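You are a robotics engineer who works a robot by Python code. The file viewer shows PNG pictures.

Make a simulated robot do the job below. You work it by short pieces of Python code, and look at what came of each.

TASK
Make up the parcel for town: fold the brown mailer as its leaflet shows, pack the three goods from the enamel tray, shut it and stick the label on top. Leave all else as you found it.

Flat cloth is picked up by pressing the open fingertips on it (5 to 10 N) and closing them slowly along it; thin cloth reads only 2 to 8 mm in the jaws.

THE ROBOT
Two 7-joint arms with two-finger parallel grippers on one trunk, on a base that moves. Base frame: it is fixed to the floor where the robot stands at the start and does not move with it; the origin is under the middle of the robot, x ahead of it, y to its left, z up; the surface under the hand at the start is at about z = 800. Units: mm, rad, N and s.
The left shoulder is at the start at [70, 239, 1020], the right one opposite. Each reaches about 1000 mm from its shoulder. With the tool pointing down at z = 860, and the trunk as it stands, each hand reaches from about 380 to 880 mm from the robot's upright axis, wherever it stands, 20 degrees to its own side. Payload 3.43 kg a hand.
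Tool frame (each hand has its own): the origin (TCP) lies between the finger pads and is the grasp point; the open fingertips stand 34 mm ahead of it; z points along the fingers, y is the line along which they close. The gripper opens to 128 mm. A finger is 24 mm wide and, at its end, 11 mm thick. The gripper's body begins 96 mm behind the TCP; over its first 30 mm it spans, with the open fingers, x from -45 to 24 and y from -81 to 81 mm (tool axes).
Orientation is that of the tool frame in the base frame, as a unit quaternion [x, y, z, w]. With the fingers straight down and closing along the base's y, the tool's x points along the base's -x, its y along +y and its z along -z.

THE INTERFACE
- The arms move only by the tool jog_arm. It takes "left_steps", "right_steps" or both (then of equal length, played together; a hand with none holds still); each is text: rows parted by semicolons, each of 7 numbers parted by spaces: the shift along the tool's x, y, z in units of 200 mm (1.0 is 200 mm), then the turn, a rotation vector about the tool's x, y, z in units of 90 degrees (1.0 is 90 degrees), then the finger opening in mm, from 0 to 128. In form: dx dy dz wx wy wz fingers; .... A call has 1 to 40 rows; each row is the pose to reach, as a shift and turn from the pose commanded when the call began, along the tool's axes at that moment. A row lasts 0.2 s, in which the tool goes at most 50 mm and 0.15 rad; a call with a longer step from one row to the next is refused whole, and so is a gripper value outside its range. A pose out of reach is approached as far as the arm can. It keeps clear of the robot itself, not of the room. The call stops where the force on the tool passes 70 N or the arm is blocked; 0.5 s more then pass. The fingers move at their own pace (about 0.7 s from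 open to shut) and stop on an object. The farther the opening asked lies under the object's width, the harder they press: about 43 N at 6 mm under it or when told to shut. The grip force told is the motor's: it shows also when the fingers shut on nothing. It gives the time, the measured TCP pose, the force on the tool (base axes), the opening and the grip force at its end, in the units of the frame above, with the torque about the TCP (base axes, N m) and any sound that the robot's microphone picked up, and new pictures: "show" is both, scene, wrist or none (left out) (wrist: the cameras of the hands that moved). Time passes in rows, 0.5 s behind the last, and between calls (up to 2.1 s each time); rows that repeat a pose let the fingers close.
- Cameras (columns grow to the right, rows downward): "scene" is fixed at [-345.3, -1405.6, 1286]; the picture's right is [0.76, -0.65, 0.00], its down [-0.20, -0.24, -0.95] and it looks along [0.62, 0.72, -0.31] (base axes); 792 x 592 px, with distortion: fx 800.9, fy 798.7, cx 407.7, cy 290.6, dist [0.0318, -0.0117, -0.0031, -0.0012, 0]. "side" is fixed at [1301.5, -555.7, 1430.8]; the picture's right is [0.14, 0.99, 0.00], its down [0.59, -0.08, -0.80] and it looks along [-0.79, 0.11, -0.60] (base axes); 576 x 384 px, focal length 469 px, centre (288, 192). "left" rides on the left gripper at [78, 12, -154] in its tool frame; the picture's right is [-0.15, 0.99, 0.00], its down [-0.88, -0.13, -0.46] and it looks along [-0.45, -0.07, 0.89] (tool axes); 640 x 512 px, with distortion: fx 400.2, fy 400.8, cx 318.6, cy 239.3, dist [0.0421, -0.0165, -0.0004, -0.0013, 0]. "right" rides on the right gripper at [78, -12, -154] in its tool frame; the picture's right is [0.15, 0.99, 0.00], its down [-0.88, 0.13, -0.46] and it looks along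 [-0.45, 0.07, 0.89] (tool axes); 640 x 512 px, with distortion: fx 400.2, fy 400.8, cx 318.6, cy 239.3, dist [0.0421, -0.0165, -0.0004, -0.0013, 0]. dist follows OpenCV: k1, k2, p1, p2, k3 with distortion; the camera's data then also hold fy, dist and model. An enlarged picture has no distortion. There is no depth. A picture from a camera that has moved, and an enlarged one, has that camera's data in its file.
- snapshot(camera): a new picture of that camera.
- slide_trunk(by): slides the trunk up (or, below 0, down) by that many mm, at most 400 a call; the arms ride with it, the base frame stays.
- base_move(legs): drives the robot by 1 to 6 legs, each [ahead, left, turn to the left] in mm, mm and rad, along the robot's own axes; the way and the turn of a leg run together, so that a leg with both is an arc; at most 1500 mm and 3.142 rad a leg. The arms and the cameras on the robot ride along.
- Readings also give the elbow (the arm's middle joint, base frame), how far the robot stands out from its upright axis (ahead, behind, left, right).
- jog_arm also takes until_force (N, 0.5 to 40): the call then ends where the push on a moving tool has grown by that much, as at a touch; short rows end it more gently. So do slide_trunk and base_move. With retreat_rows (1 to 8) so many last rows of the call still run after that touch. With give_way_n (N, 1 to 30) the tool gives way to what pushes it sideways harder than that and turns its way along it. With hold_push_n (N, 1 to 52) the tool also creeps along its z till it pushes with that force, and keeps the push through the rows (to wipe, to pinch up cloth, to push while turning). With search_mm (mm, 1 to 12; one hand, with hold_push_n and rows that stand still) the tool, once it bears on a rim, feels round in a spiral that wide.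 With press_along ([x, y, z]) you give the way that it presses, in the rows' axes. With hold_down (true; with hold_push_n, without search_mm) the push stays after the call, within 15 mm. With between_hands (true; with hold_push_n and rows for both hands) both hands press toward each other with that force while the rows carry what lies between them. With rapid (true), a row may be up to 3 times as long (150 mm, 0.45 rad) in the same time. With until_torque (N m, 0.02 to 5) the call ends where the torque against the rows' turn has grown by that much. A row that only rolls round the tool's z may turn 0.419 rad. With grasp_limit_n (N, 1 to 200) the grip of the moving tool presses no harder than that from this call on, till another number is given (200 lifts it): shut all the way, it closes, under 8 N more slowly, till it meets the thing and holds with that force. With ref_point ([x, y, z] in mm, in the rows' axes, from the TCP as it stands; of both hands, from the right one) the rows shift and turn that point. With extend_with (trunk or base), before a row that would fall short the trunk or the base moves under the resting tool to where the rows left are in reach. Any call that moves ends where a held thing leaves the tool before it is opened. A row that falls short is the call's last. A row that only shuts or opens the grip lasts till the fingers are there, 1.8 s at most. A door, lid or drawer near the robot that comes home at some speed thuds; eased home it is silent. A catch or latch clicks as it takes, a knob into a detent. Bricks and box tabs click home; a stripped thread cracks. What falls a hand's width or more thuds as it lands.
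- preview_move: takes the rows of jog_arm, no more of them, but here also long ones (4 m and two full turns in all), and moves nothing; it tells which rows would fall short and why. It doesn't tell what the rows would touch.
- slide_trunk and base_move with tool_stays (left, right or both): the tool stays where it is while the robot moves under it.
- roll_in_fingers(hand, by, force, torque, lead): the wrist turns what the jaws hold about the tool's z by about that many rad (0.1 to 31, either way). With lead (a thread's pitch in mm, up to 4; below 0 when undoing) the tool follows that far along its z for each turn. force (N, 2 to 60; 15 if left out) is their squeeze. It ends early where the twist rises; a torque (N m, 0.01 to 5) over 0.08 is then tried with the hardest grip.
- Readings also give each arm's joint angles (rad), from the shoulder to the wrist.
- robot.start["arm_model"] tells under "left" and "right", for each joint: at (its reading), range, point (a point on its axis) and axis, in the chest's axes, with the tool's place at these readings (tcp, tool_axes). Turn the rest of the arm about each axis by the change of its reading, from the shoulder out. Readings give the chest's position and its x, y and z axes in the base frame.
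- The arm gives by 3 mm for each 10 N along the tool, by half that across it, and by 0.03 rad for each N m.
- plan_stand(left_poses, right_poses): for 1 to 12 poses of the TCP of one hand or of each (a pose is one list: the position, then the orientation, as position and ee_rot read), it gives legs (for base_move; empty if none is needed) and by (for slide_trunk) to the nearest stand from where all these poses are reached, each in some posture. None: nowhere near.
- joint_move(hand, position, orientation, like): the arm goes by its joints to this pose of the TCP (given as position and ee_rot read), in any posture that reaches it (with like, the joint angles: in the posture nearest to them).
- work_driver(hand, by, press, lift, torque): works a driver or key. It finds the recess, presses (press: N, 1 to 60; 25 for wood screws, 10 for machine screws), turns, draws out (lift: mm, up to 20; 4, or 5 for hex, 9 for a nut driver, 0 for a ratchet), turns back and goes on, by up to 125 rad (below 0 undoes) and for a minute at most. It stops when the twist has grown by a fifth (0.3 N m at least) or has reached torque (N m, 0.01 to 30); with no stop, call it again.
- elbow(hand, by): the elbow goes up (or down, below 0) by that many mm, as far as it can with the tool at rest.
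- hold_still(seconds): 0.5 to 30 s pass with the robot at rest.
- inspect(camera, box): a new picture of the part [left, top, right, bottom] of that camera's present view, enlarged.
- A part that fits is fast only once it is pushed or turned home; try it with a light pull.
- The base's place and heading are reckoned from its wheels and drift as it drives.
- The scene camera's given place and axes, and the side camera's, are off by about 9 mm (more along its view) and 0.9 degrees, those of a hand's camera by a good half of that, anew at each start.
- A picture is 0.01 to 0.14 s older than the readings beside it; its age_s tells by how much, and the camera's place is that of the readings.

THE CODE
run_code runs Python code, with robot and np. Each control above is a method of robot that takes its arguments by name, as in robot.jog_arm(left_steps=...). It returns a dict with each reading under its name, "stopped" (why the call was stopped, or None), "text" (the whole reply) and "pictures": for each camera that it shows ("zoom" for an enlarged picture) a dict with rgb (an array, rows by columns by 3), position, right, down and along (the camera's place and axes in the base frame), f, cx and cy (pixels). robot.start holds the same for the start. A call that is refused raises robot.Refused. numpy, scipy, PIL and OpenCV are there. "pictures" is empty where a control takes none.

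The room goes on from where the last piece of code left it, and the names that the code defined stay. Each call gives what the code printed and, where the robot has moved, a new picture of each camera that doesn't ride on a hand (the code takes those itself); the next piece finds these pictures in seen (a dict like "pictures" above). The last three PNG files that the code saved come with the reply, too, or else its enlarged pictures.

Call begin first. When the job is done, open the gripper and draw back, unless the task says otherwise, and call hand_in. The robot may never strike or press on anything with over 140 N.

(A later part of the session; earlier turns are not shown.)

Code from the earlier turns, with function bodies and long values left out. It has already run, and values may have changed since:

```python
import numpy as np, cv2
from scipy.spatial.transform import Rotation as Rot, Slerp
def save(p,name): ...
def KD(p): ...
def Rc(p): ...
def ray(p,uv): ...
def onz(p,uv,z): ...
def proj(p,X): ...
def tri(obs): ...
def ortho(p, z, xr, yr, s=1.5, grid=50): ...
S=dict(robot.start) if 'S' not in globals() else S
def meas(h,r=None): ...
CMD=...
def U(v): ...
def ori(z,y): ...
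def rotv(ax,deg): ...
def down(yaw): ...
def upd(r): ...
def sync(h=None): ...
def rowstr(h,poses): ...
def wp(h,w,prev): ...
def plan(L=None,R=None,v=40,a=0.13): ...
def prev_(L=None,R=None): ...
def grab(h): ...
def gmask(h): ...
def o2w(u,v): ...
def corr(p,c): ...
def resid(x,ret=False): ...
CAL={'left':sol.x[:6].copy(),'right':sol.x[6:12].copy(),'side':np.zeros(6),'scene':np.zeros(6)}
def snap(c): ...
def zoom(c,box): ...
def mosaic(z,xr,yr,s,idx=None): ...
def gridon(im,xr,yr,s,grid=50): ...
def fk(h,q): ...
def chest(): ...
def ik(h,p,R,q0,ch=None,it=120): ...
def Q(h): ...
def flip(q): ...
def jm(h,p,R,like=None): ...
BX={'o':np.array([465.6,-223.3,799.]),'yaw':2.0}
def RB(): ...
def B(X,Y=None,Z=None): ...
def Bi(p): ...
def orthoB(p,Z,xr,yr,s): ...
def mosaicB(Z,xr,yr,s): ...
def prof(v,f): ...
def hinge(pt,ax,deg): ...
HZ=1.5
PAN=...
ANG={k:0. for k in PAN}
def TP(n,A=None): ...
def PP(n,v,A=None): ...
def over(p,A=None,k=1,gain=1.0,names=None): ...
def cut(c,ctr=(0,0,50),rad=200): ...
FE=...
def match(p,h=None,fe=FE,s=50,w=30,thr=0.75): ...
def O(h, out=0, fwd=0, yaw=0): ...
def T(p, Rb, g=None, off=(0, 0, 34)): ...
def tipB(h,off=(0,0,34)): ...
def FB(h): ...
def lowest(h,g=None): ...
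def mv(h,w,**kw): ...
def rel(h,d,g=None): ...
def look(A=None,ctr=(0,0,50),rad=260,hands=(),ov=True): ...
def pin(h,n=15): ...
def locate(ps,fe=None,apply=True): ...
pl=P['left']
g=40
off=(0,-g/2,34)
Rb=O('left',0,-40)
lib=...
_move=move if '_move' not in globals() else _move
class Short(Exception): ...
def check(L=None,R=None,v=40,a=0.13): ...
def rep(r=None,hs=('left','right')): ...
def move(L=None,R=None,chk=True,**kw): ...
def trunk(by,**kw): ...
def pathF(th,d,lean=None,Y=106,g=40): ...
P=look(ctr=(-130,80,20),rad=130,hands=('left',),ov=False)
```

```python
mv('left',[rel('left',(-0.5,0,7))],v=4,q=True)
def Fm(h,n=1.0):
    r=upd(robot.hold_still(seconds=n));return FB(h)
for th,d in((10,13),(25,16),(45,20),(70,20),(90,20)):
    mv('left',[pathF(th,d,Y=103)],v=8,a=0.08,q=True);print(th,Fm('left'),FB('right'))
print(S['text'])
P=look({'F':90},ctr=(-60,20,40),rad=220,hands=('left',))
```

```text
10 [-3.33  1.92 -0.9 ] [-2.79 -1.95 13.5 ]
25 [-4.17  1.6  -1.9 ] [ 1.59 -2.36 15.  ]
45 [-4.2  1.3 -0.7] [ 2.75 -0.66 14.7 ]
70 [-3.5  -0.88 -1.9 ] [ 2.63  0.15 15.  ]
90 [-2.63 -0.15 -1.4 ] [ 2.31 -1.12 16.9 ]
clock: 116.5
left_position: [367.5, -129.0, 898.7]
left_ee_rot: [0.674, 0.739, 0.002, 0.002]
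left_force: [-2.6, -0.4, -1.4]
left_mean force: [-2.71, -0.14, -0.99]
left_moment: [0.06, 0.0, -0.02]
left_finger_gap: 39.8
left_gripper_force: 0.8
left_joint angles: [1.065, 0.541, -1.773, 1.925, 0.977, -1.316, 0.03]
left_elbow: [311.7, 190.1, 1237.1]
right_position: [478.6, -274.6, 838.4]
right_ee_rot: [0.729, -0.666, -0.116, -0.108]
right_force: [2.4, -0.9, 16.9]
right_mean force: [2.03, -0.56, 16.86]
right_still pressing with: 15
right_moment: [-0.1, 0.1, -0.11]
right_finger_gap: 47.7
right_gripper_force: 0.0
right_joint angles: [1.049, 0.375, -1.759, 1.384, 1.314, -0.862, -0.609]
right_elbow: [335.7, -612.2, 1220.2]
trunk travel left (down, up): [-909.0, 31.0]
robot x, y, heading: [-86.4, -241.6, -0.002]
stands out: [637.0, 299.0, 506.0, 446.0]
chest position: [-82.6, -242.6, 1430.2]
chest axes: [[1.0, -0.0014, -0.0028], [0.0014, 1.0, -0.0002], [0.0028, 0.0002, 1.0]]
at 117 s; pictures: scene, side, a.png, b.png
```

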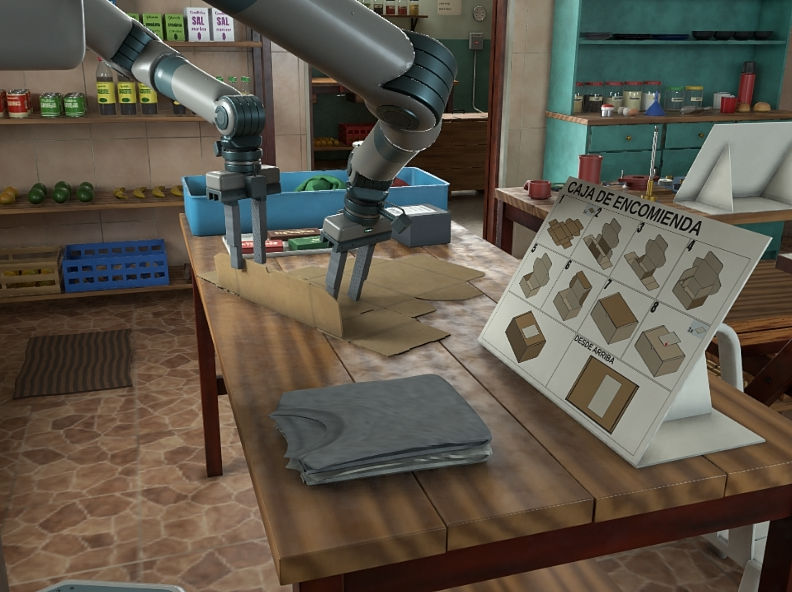

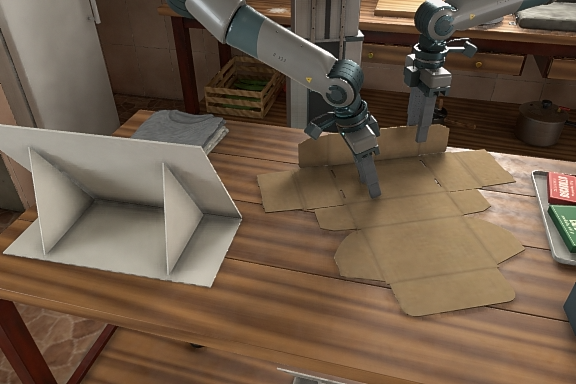

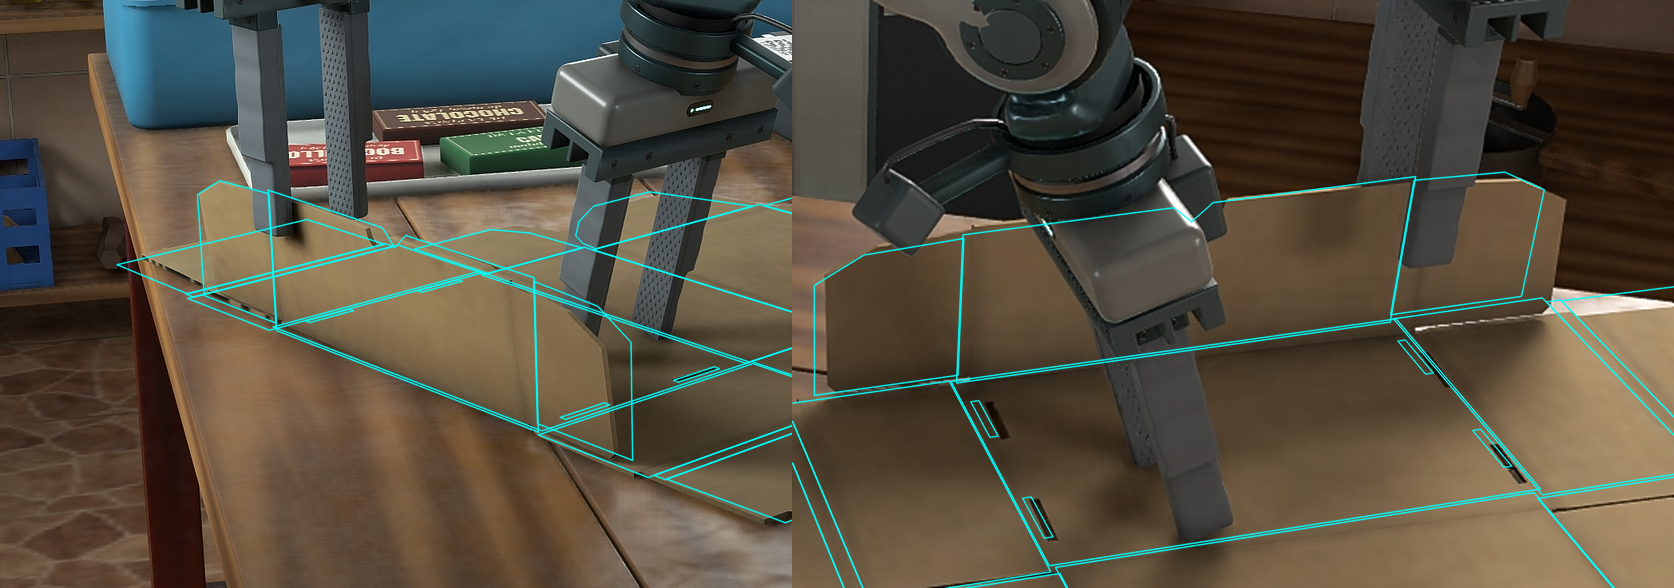

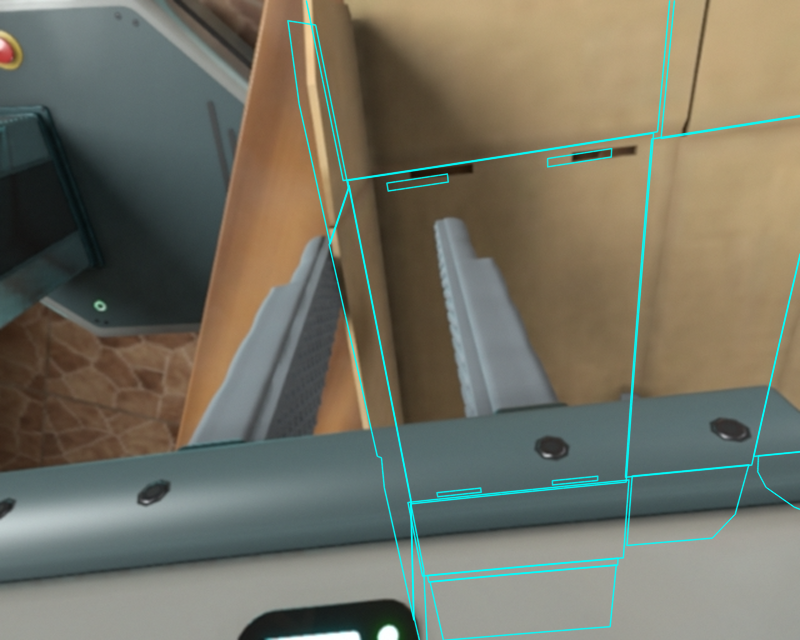

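```python
pin('right',32)
FEK=[f for f in FE if f[0]>-60]
fix=lambda:[(None,cut('side',(100,0,0),380)),(None,cut('scene',(100,0,0),380))]
locate(fix(),FEK);locate(fix()+[('left',snap('left'))],FEK);print(BX)
print(tipB('left',off))
for th in(80,65,50,40):
    mv('left',[pathF(th,20,Y=95)],v=8,a=0.08,q=True);print(th,Fm('left'),FB('right'))
P=look({'F':55},ctr=(-60,20,40),rad=220,hands=('left',))
```

```text
pin right [ 73.16 -53.89   3.26] [-1.69 -5.16 31.6 ] None
locate 20 [ 6.8   3.38 -2.77] res 0.62
locate 24 [-0.28 -0.13  0.01] res 0.76
{'o': array([ 441.79, -221.51,  799.6 ]), 'yaw': np.float64(2.6185820236817716)}
[-91.83  93.67  65.94]
80 [-1.54 -0.93  0.5 ] [-0.75 -5.37 30.9 ]
65 [-1.13 -0.55 -1.2 ] [-0.85 -5.47 30.4 ]
50 [-0.57  0.73 -0.2 ] [-0.97 -5.86 30.  ]
40 [ 0.5  -0.02  0.4 ] [-0.96 -5.66 31.5 ]
at 127 s; pictures: scene, side, a.png, b.png
```

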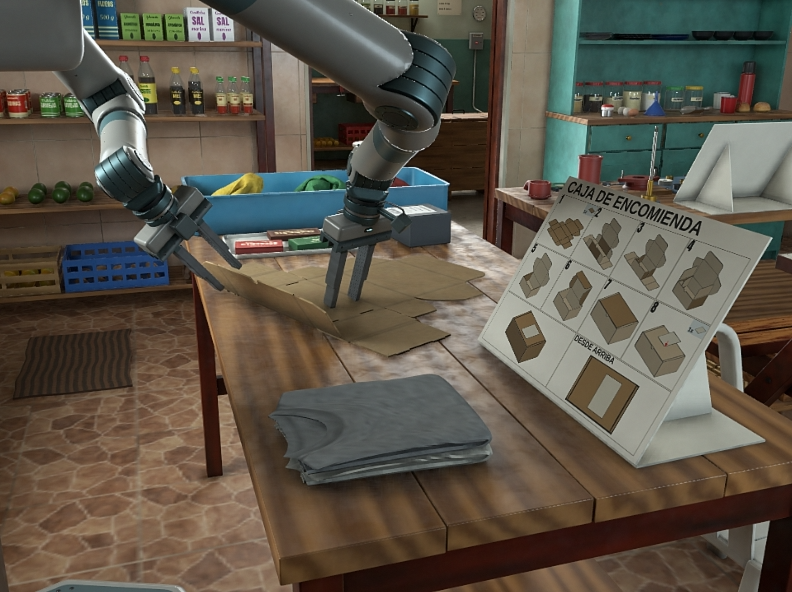

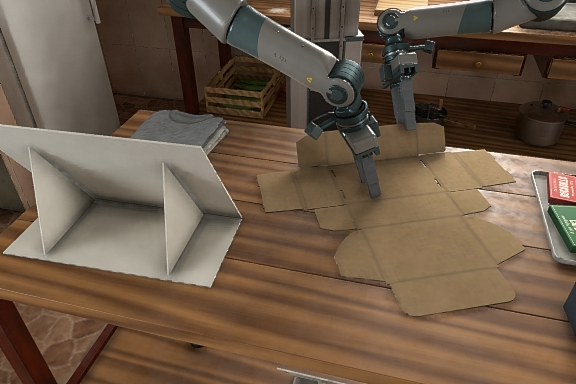

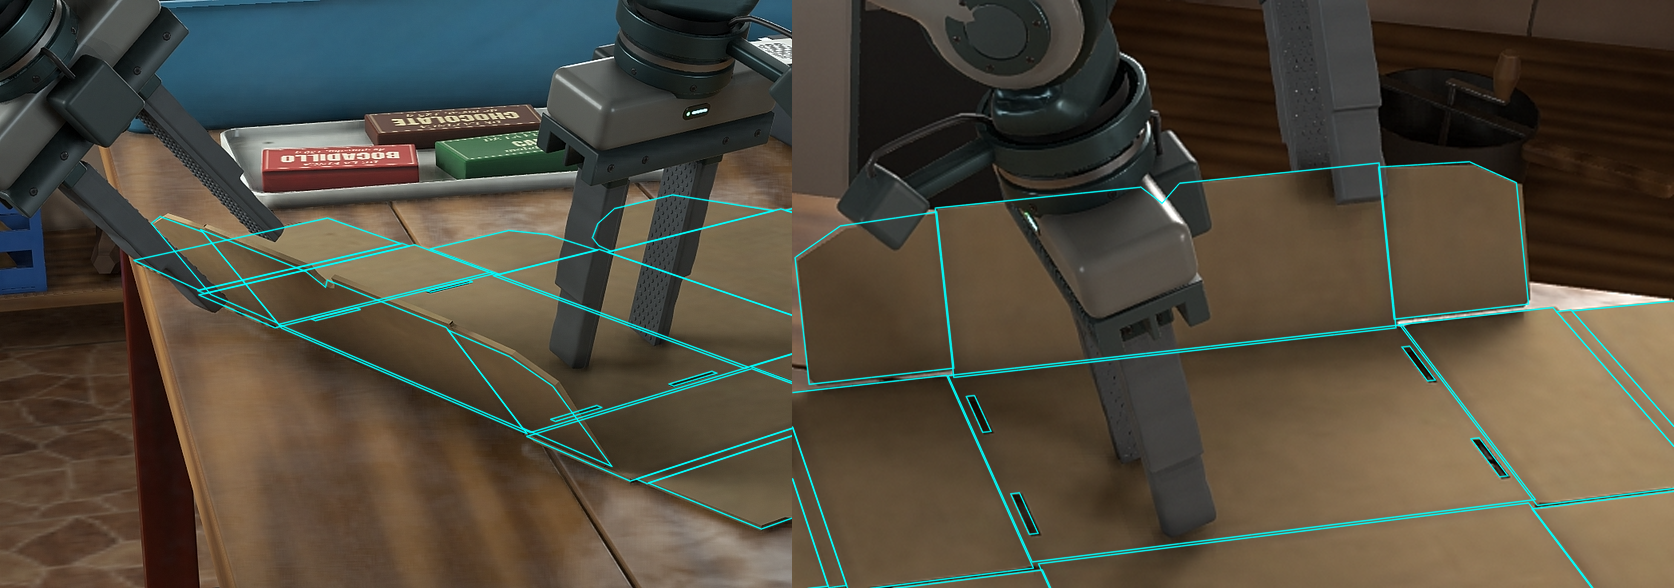

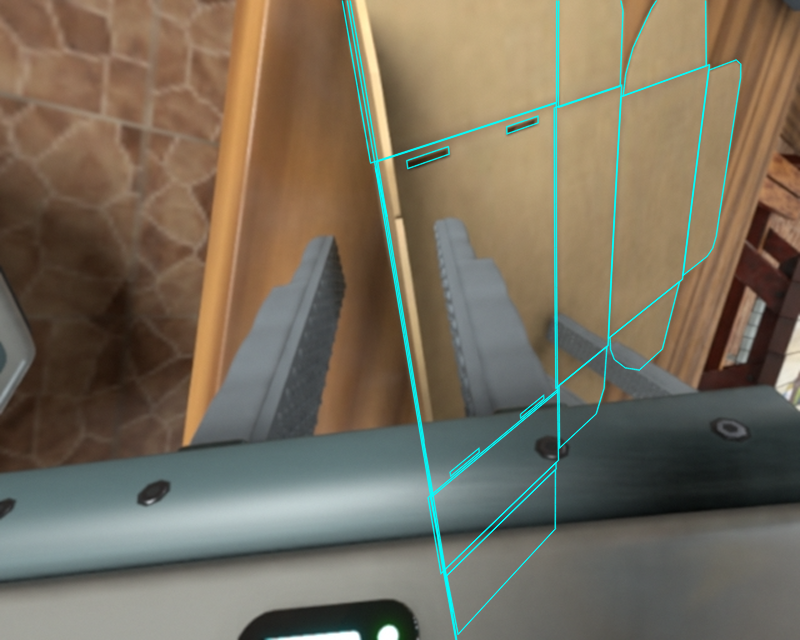

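```python
mv('left',[pathF(t,20,Y=70) for t in(52,65,80,90)]+[pathF(100,20,5,Y=70),pathF(108,20,10,Y=70),pathF(116,20,20,Y=70)],v=8,a=0.08,q=True);print(Fm('left'),FB('right'))
zs=cut('scene',(-60,0,40),200)
mv('left',[pathF(t,20,0,Y=70) for t in(100,88,78)],v=8,a=0.08,q=True);print(Fm('left'))
locate(fix()+[('left',snap('left'))],FEK)
save(over(zs,{'F':116}),'c.png')
P=look({'F':90},ctr=(-60,20,40),rad=220,hands=('left',))
```

```text
[-3.2   0.15  1.2 ] [-0.82 -4.77 31.  ]
[-0.21 -0.19 -0.1 ]
locate 24 [ 0.3   0.29 -0.04] res 0.76
at 136 s; pictures: scene, side, c.png, a.png, b.png
```

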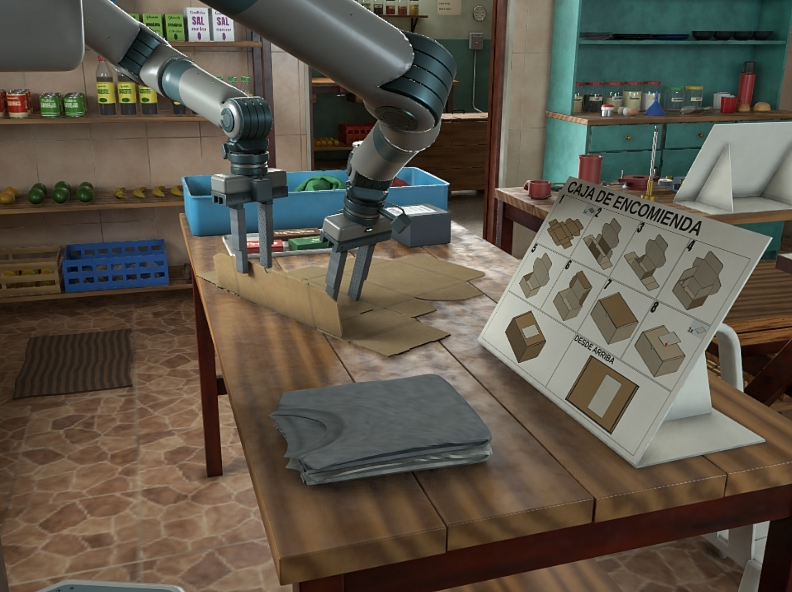

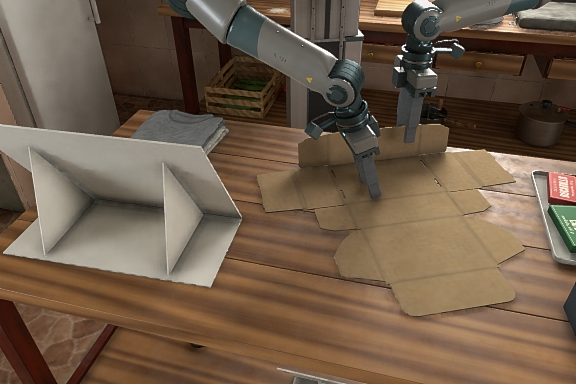

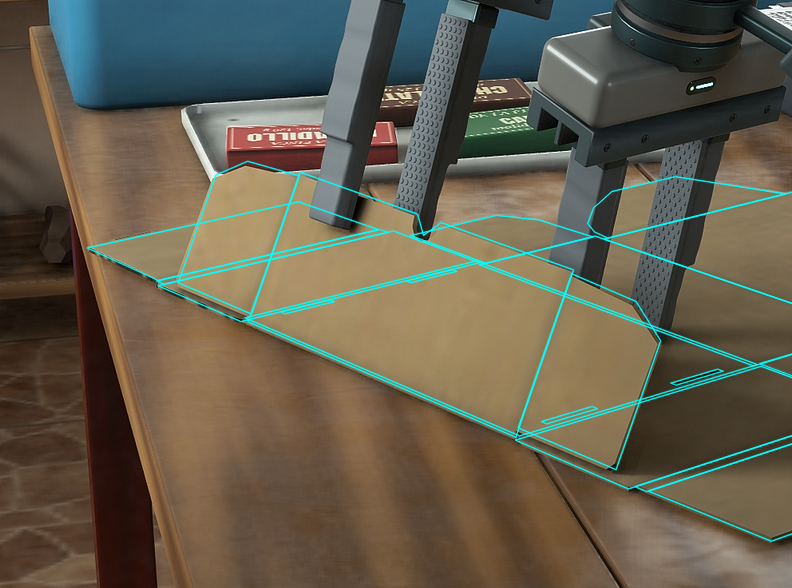

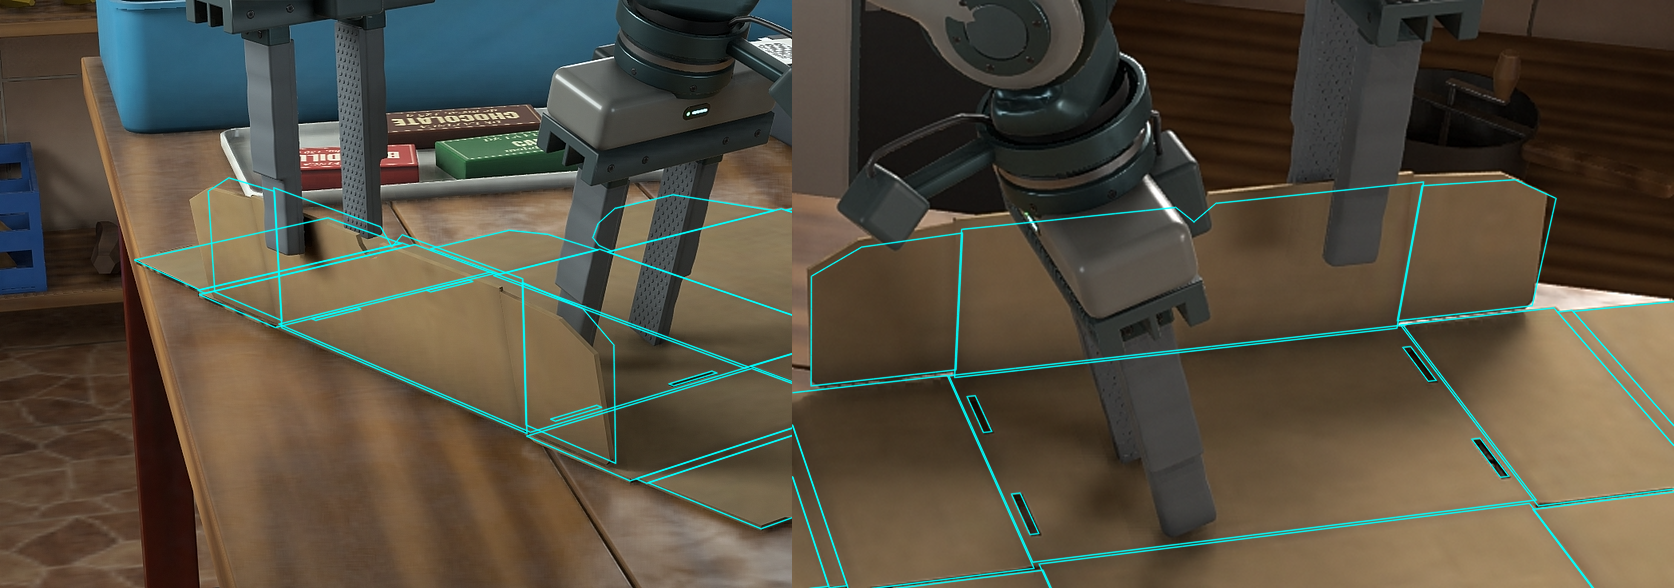

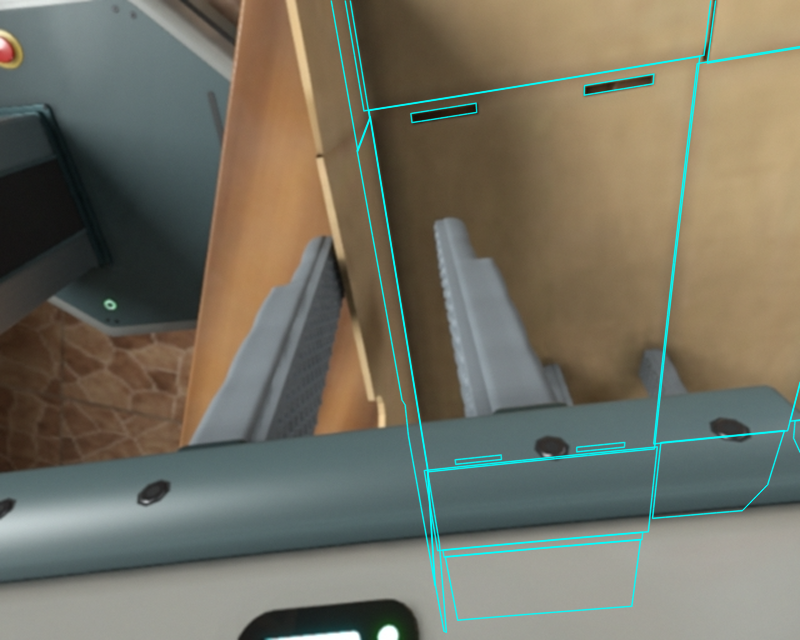

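```python
mv('left',[pathF(90,20,0,Y=70),pathF(100,20,8,Y=70),pathF(115,20,22,Y=70),pathF(124,20,30,Y=70),pathF(131,20,37,Y=70)],v=8,a=0.08,q=True);print(Fm('left',2),FB('right'))
zs=cut('scene',(-60,0,40),200)
mv('left',[pathF(115,20,22,Y=70)]+[pathF(t,20,0,Y=70) for t in(98,88,78)],v=8,a=0.08,q=True);print(Fm('left',2))
locate(fix()+[('left',snap('left'))],FEK)
save(over(zs,{'F':131}),'c.png')
P=look({'F':90},ctr=(-60,20,40),rad=220,hands=('left',))
```

```text
[-4.33  1.6   2.3 ] [-0.43 -5.09 30.4 ]
[0.01 0.3  0.1 ]
locate 23 [ 0.33 -0.11 -0.01] res 0.76
at 147 s; pictures: scene, side, c.png, a.png, b.png
```

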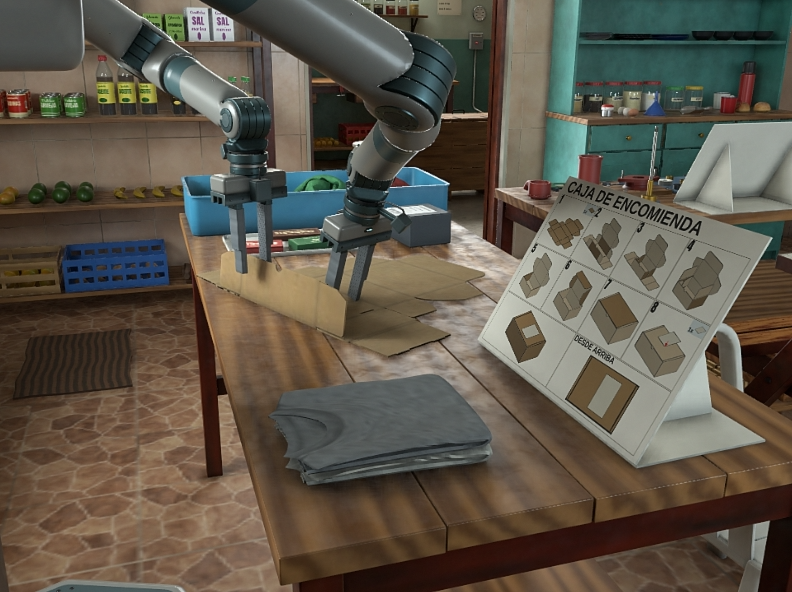

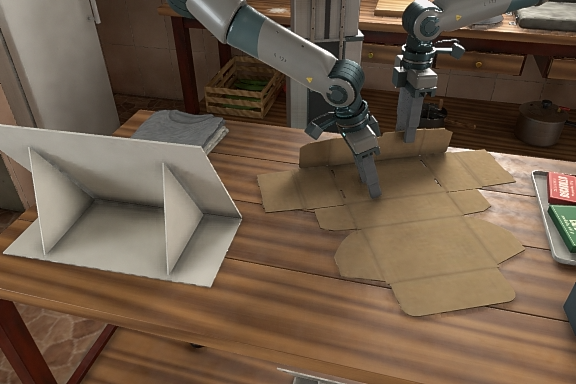

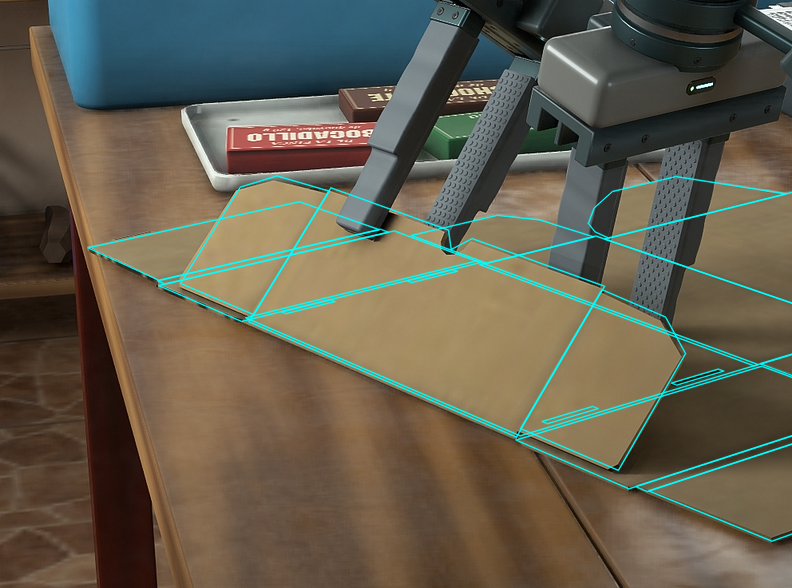

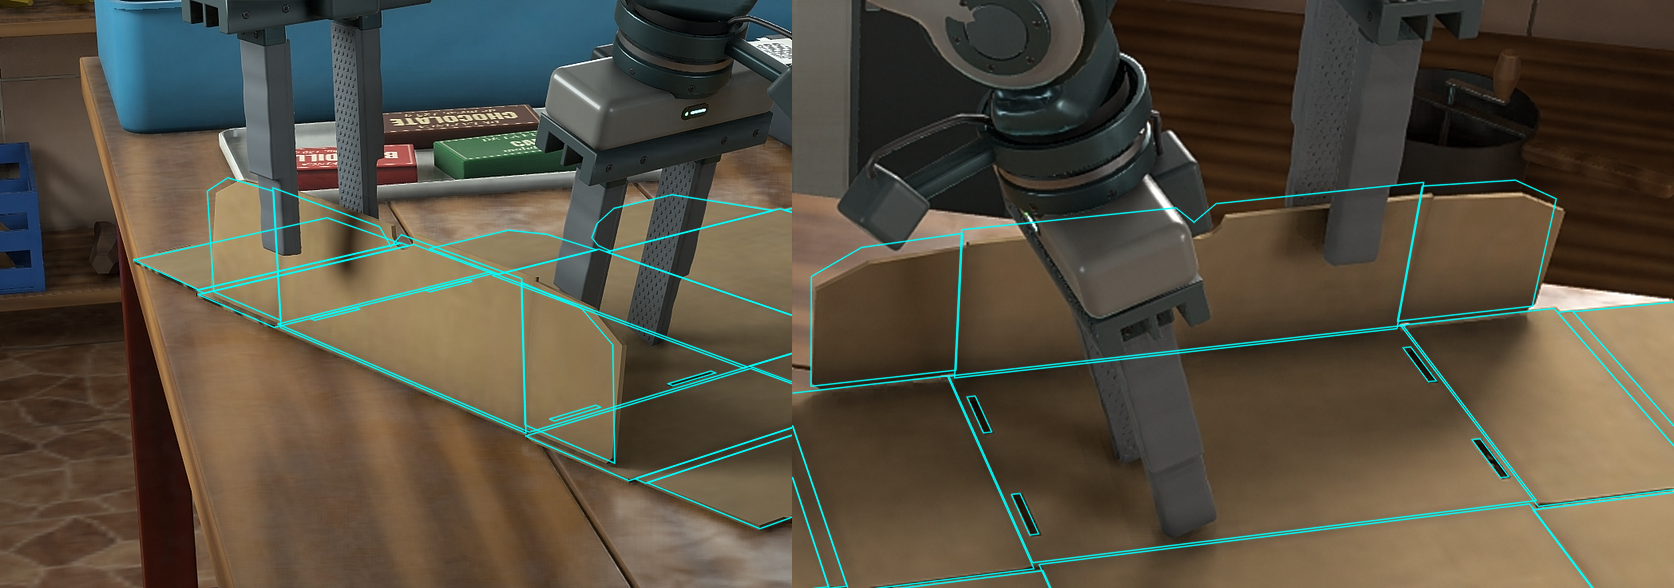

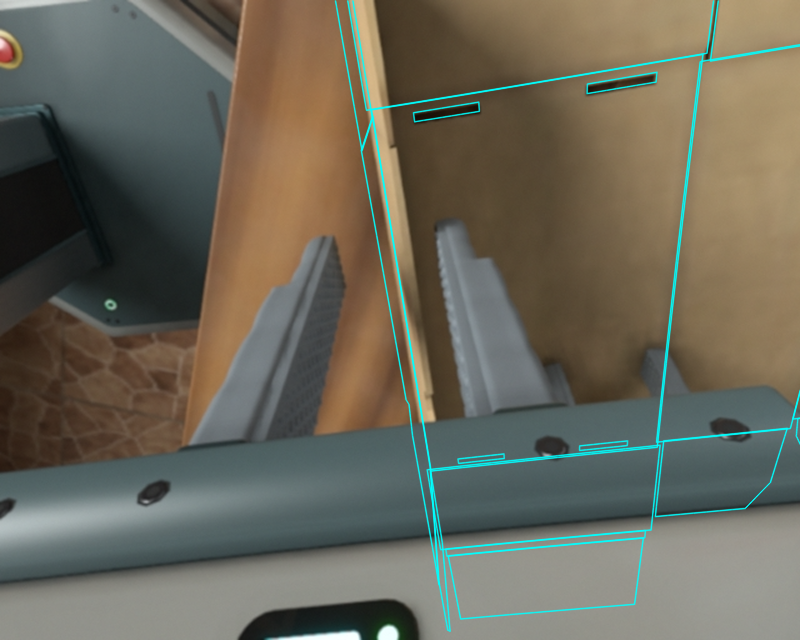

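```python
ANG['F']=97
mv('left',[rel('left',(0,0,60)),T((0,200,170),O('left',15),50)],q=True)
mv('right',[rel('right',(0,0,110))],q=True)
def holdF(th,Y=30,d=35,g=30,Xh=-75.5,Zh=1.5,h='right'):
    t=np.radians(th);Rb=O(h,0,th-90);r=83.5-d
    return T((Xh-r*np.cos(t),Y,Zh+r*np.sin(t)),Rb,g)
def holdK(th,Xh=75.5,Zh=1.5,g=0,al=25,back=0,r=55,Y=98):
    t=np.radians(th);Rb=O('left',90-al,90-th)
    return T(np.array([Xh+r*np.cos(t),Y,Zh+r*np.sin(t)])-back*Rb[:,2],Rb,g)
def ikpath(h,W,ch,q=None,pr=True):
    q=Q(h) if q is None else q;out=[]
    for w in W:
        q,e,m,el=ik(h,w[0],w[1],q,ch,60);out.append((round(float(e),1),round(float(m),2),round(float(q[3]),2)))
    if pr: print(h,out,q,el)
    return q
WL=[holdK(21,58,72,back=110),holdK(21,58,72),holdK(55),holdK(90),holdK(125)]
WR=[holdF(97),holdF(70),holdF(49)]
for cz,hd,dx,dy in((1250,0,0,0),(1200,0,0,0),(1280,-20,0,60),(1280,-20,0,120),(1330,-20,30,120)):
    ch=(np.array([-83+dx,-242+dy,cz]),rotv([0,0,1],hd));print(cz,hd,dx,dy)
    ikpath('left',WL,ch);ikpath('right',WR,ch)
```

```text
!! off right [2.45 0.54 6.34]
R tip [ 31.11 -42.26 101.36] cmd-m [ 0.09 -0.1  -0.19] F [-0.56  0.83  0.8 ] gap 47.9 gf 0.0
1250 0 0 0
left [(46.8, 0.0, 0.03), (927.6, 0.0, 0.03), (1000.9, 0.0, 0.03), (836.4, 0.0, 0.03), (782.3, 0.0, 0.03)] [ 1.41 -0.4  -1.52  0.03  1.65 -1.85 -3.  ] [ 360.74 -198.22 1192.03]
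right [(0.0, 0.58, 1.82), (0.0, 0.33, 2.18), (0.0, 0.19, 2.28)] [ 1.42 -0.12 -2.19  2.28  0.61 -1.82  0.94] [ 398.43 -404.15 1167.91]
1200 0 0 0
left [(39.7, 0.0, 0.17), (0.0, 0.26, 0.86), (0.0, 0.49, 1.14), (0.0, 0.79, 1.61), (0.0, 0.64, 1.88)] [ 0.28  0.7  -0.4   1.88  1.68 -0.94 -1.62] [104.84 264.8  884.9 ]
right [(0.0, 0.59, 1.86), (0.0, 0.28, 2.23), (0.0, 0.16, 2.36)] [ 1.59 -0.17 -2.16  2.36  0.77 -1.76  1.04] [ 402.   -381.89 1192.01]
1280 -20 0 60
left [(0.0, 0.2, 0.78), (0.0, 0.4, 1.11), (0.0, 0.6, 1.33), (0.0, 0.78, 1.74), (0.0, 0.58, 1.94)] [-0.23  0.61  0.05  1.94  1.61 -0.86 -1.75] [102.81 270.6  932.21]
right [(0.0, 0.33, 1.61), (0.0, 0.38, 2.04), (0.0, 0.23, 2.19)] [ 1.07 -0.   -1.98  2.19  0.25 -1.78  0.26] [ 256.84 -526.22 1065.4 ]
1280 -20 0 120
left [(0.0, 0.31, 0.9), (0.0, 0.47, 1.15), (0.0, 0.66, 1.36), (0.0, 0.75, 1.77), (0.0, 0.55, 1.96)] [-0.14  0.63 -0.14  1.96  1.47 -0.73 -1.6 ] [133.24 320.39 929.95]
right [(0.0, 0.46, 1.69), (0.0, 0.38, 2.13), (0.0, 0.24, 2.28)] [ 1.03  0.18 -1.93  2.28  0.17 -1.74  0.15] [ 220.6  -536.   1051.69]
1330 -20 30 120
left [(0.0, 0.33, 0.9), (0.0, 0.49, 1.14), (0.0, 0.69, 1.34), (0.0, 0.77, 1.74), (0.0, 0.61, 1.9)] [-0.22  0.56 -0.13  1.9   1.51 -0.72 -1.78] [124.73 306.73 965.52]
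right [(0.0, 0.48, 1.73), (0.0, 0.38, 2.13), (0.0, 0.28, 2.23)] [ 0.74  0.27 -1.82  2.23 -0.06 -1.71 -0.08] [ 162.96 -541.15 1015.38]
at 151 s; pictures: scene, side
```

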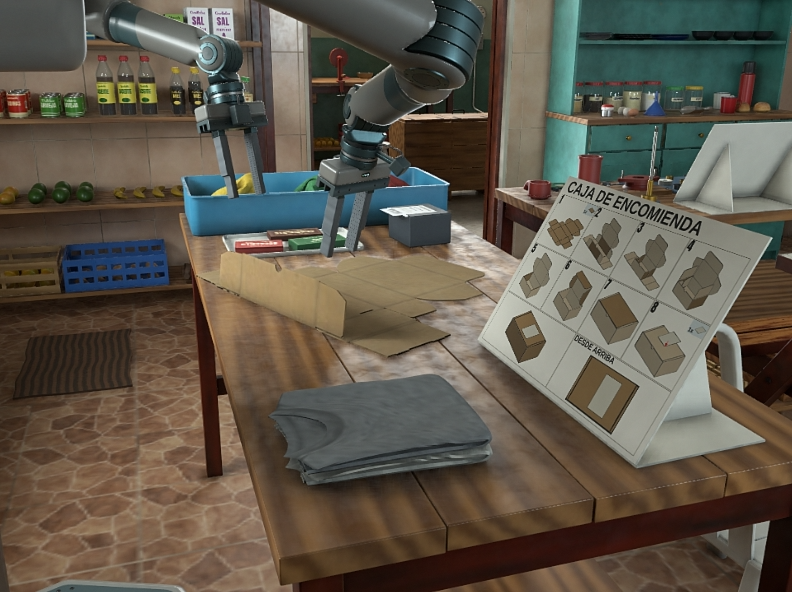

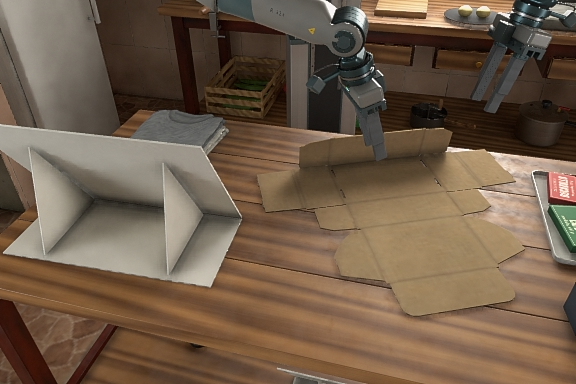

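```python
lib=r'''
NM={'left':0,'right':0}
def move(L=None,R=None,chk=True,**kw):
    if chk: check(L,R)
    r=_move(L,R,**kw)
    for h,w in(('left',L),('right',R)):
        if w is None: continue
        if r['stopped'] or 'hold_push_n' in kw: NM[h]=0;continue
        if np.linalg.norm(r[h+'_force'])<2.2:
            k=max(0.2,1/(NM[h]+1));NM[h]+=1;p,Rm=meas(h)
            dR=Rot.from_matrix(CMD[h][1].T@Rm).as_rotvec()
            CMD[h]=(CMD[h][0]+k*(p-CMD[h][0]),CMD[h][1]@Rot.from_rotvec(k*dR).as_matrix())
    if 'out of reach' in r['text']: raise Short(r['text'][-600:])
    if kw.get('q') and any(w in r['text'] for w in('sound','click','thud','crack','heard')): rep(r,[])
    return r
DR={'t':np.zeros(3),'yaw':0.}
def drift(p):
    q=dict(p);R=rotv([0,0,1],DR['yaw']);c=np.array([450,-220,0.])
    q['position']=R@(np.array(p['position'])-c)+c+DR['t']
    for k in('right','down','along'): q[k]=R@np.array(p[k])
    return q
def fixp(c,p): return drift(corr(p,CAL[c])) if c in('side','scene') else corr(p,CAL[c])
def snap(c): return fixp(c,robot.snapshot(camera=c)['pictures'][c])
def zoom(c,box): return fixp(c,robot.inspect(camera=c,box=[int(b) for b in box])['pictures']['zoom'])
def drive(dx,dy,hd,**kw):
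    x,y,h=S['robot x, y, heading'];d=rotv([0,0,1],-np.degrees(h))@np.array([dx,dy,0])
    legs=[[float(d[0]),float(d[1]),0.]] if dx or dy else []
    if hd is not None: legs.append([0.,0.,float(np.radians(hd)-h)])
    upd(robot.base_move(legs=legs,**kw));sync();NM.update(left=1,right=1);rep();print(S['robot x, y, heading'])
'''
open('lib8.py','w').write(lib);exec(lib)
move(L=[T((0,230,290),O('left',10),128)],R=[T((-20,-60,290),O('right',0),128)],q=True)
drive(0,90,-20)
trunk(-110)
move(L=[T((20,150,170),O('left',5),128)],R=[T((10,-130,170),O('right',5),128)],q=True)
o0=BX['o'].copy();y0=BX['yaw']
locate(fix(),FEK);of,yf=BX['o'].copy(),BX['yaw']
for _ in range(2): locate([('left',snap('left')),('right',snap('right'))],FEK)
print(BX,of,yf)
P=look(ctr=(50,20,40),rad=320,hands=('left','right'))
```

```text
L tip [ 47.41 126.59 291.62] cmd-m [0. 0. 0.] F [ 0.1 -0.1 -0.2] gap 127.7 gf 0.0
R tip [ -68.14 -142.48  288.4 ] cmd-m [0. 0. 0.] F [0.95 1.06 0.2 ] gap 127.8 gf 0.1
[-87.3, -155.1, -0.349]
L tip [ 46.09 128.35 181.82] cmd-m [0. 0. 0.] F [ 0.16 -0.91 -0.4 ] gap 127.7 gf 0.1
R tip [ -66.64 -140.45  179.4 ] cmd-m [0. 0. 0.] F [ 0.88 -0.44 -0.4 ] gap 127.8 gf 0.1
[-82.0, -154.5, 1317.0] [-798.0, 142.0]
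locate 20 [-0.54  0.49 -0.1 ] res 0.69
locate 15 [-3.8  -1.26 -0.18] res 0.58
locate 15 [-0.04 -0.03  0.07] res 0.56
{'o': array([ 438.07, -222.29,  799.6 ]), 'yaw': np.float64(2.3436449717005456)} [ 441.86 -220.84  799.6 ] 2.4576324243958343
at 160 s; pictures: scene, side, a.png, b.png
```

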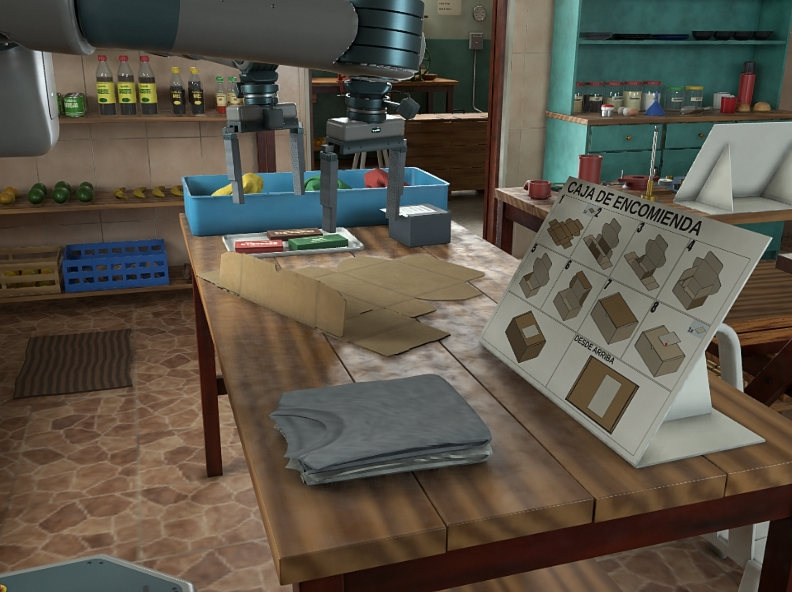

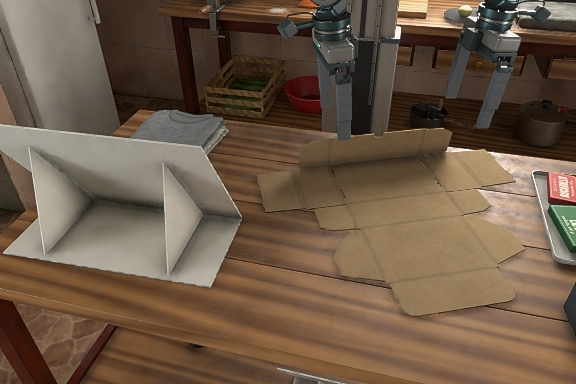

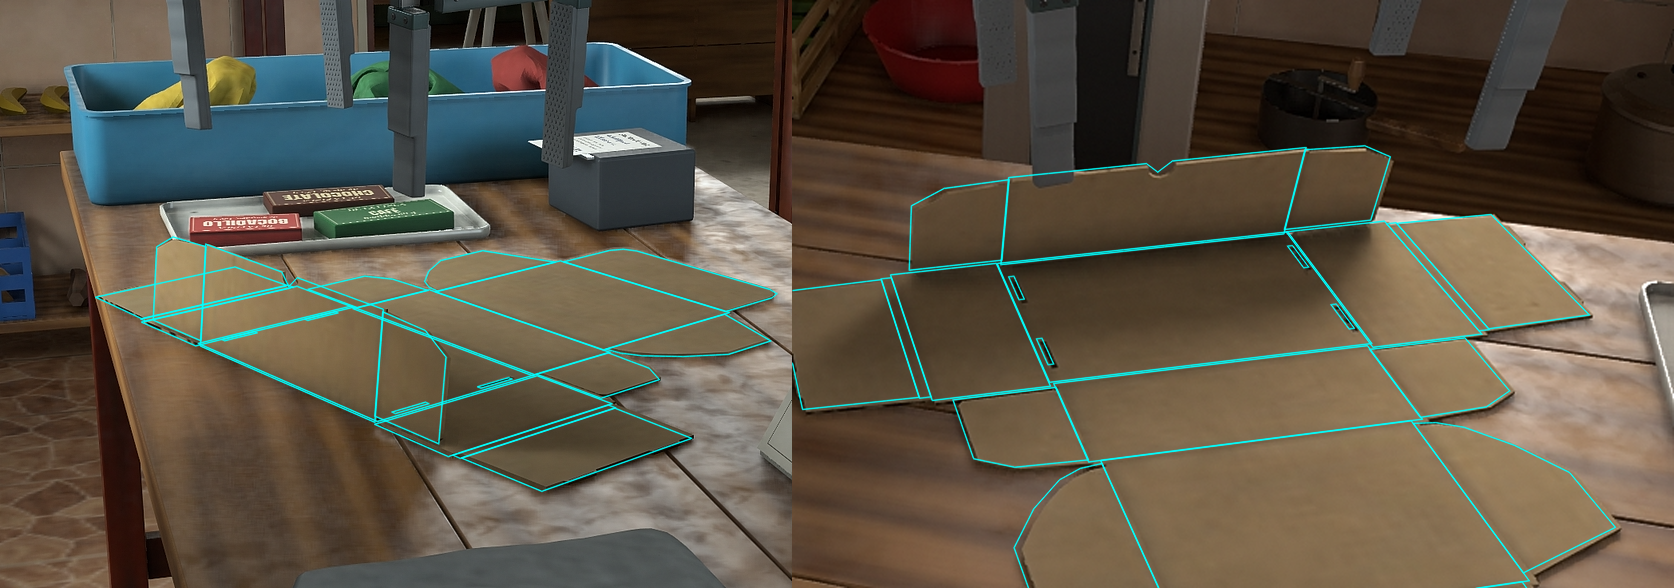

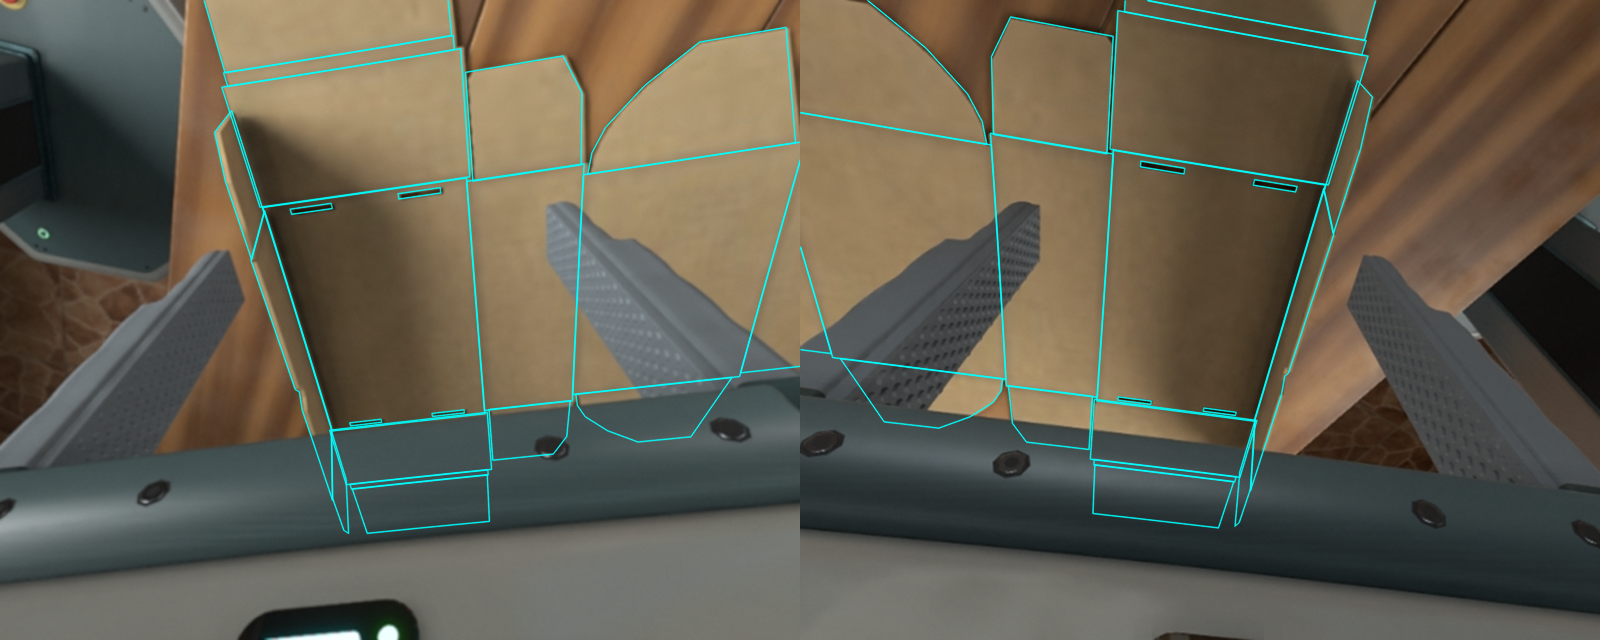

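```python
DR['t']=BX['o']-of;DR['yaw']=BX['yaw']-yf
def TP(n,A=None):
    A={**ANG,**(A or {})};par,pt,ax,_=PAN[n]
    if par is None:
        M=hinge((-75.5,0,HZ),(0,-1,0),A['base'])@hinge((0,0,HZ),(1,0,0),A.get('roll',0));M[2,3]+=A.get('dz',0);M[0,3]+=A.get('dx',0);M[1,3]+=A.get('dy',0);return M
    return TP(par,A)@hinge(pt,ax,A[n])
move(L=[T((100,300,260),O('left',30,20),50)],q=True)
mv('right',[holdF(97,0,-40,36)],q=True);mv('right',[holdF(97,0,40,36)],v=20,q=True)
mv('right',[holdF(97,0,40,0)],hold=4,grasp_limit_n=35)
mv('right',[holdF(t,0,40,0,Zh=1.5+z) for t,z in((85,1),(70,2),(60,4),(50,6))],v=8,a=0.06,hold=3)
print(S['right_moment'])
P=look({'base':30,'F':80,'K':-7,'lid':-3,'dz':6},ctr=(80,20,100),rad=340,hands=('left',))
```

```text
R tip [-71.13  -0.52  45.96] cmd-m [ 0.87  0.51 -1.28] F [-1.51 -0.24 -0.7 ] gap 2.4 gf 43.4
R tip [-102.63    0.73   39.84] cmd-m [-0.94 -0.82  0.87] F [ 0.1  0.1 -0.2] gap 2.7 gf 43.4
[0.0, 0.16, -0.02]
at 170 s; pictures: scene, side, a.png, b.png
```

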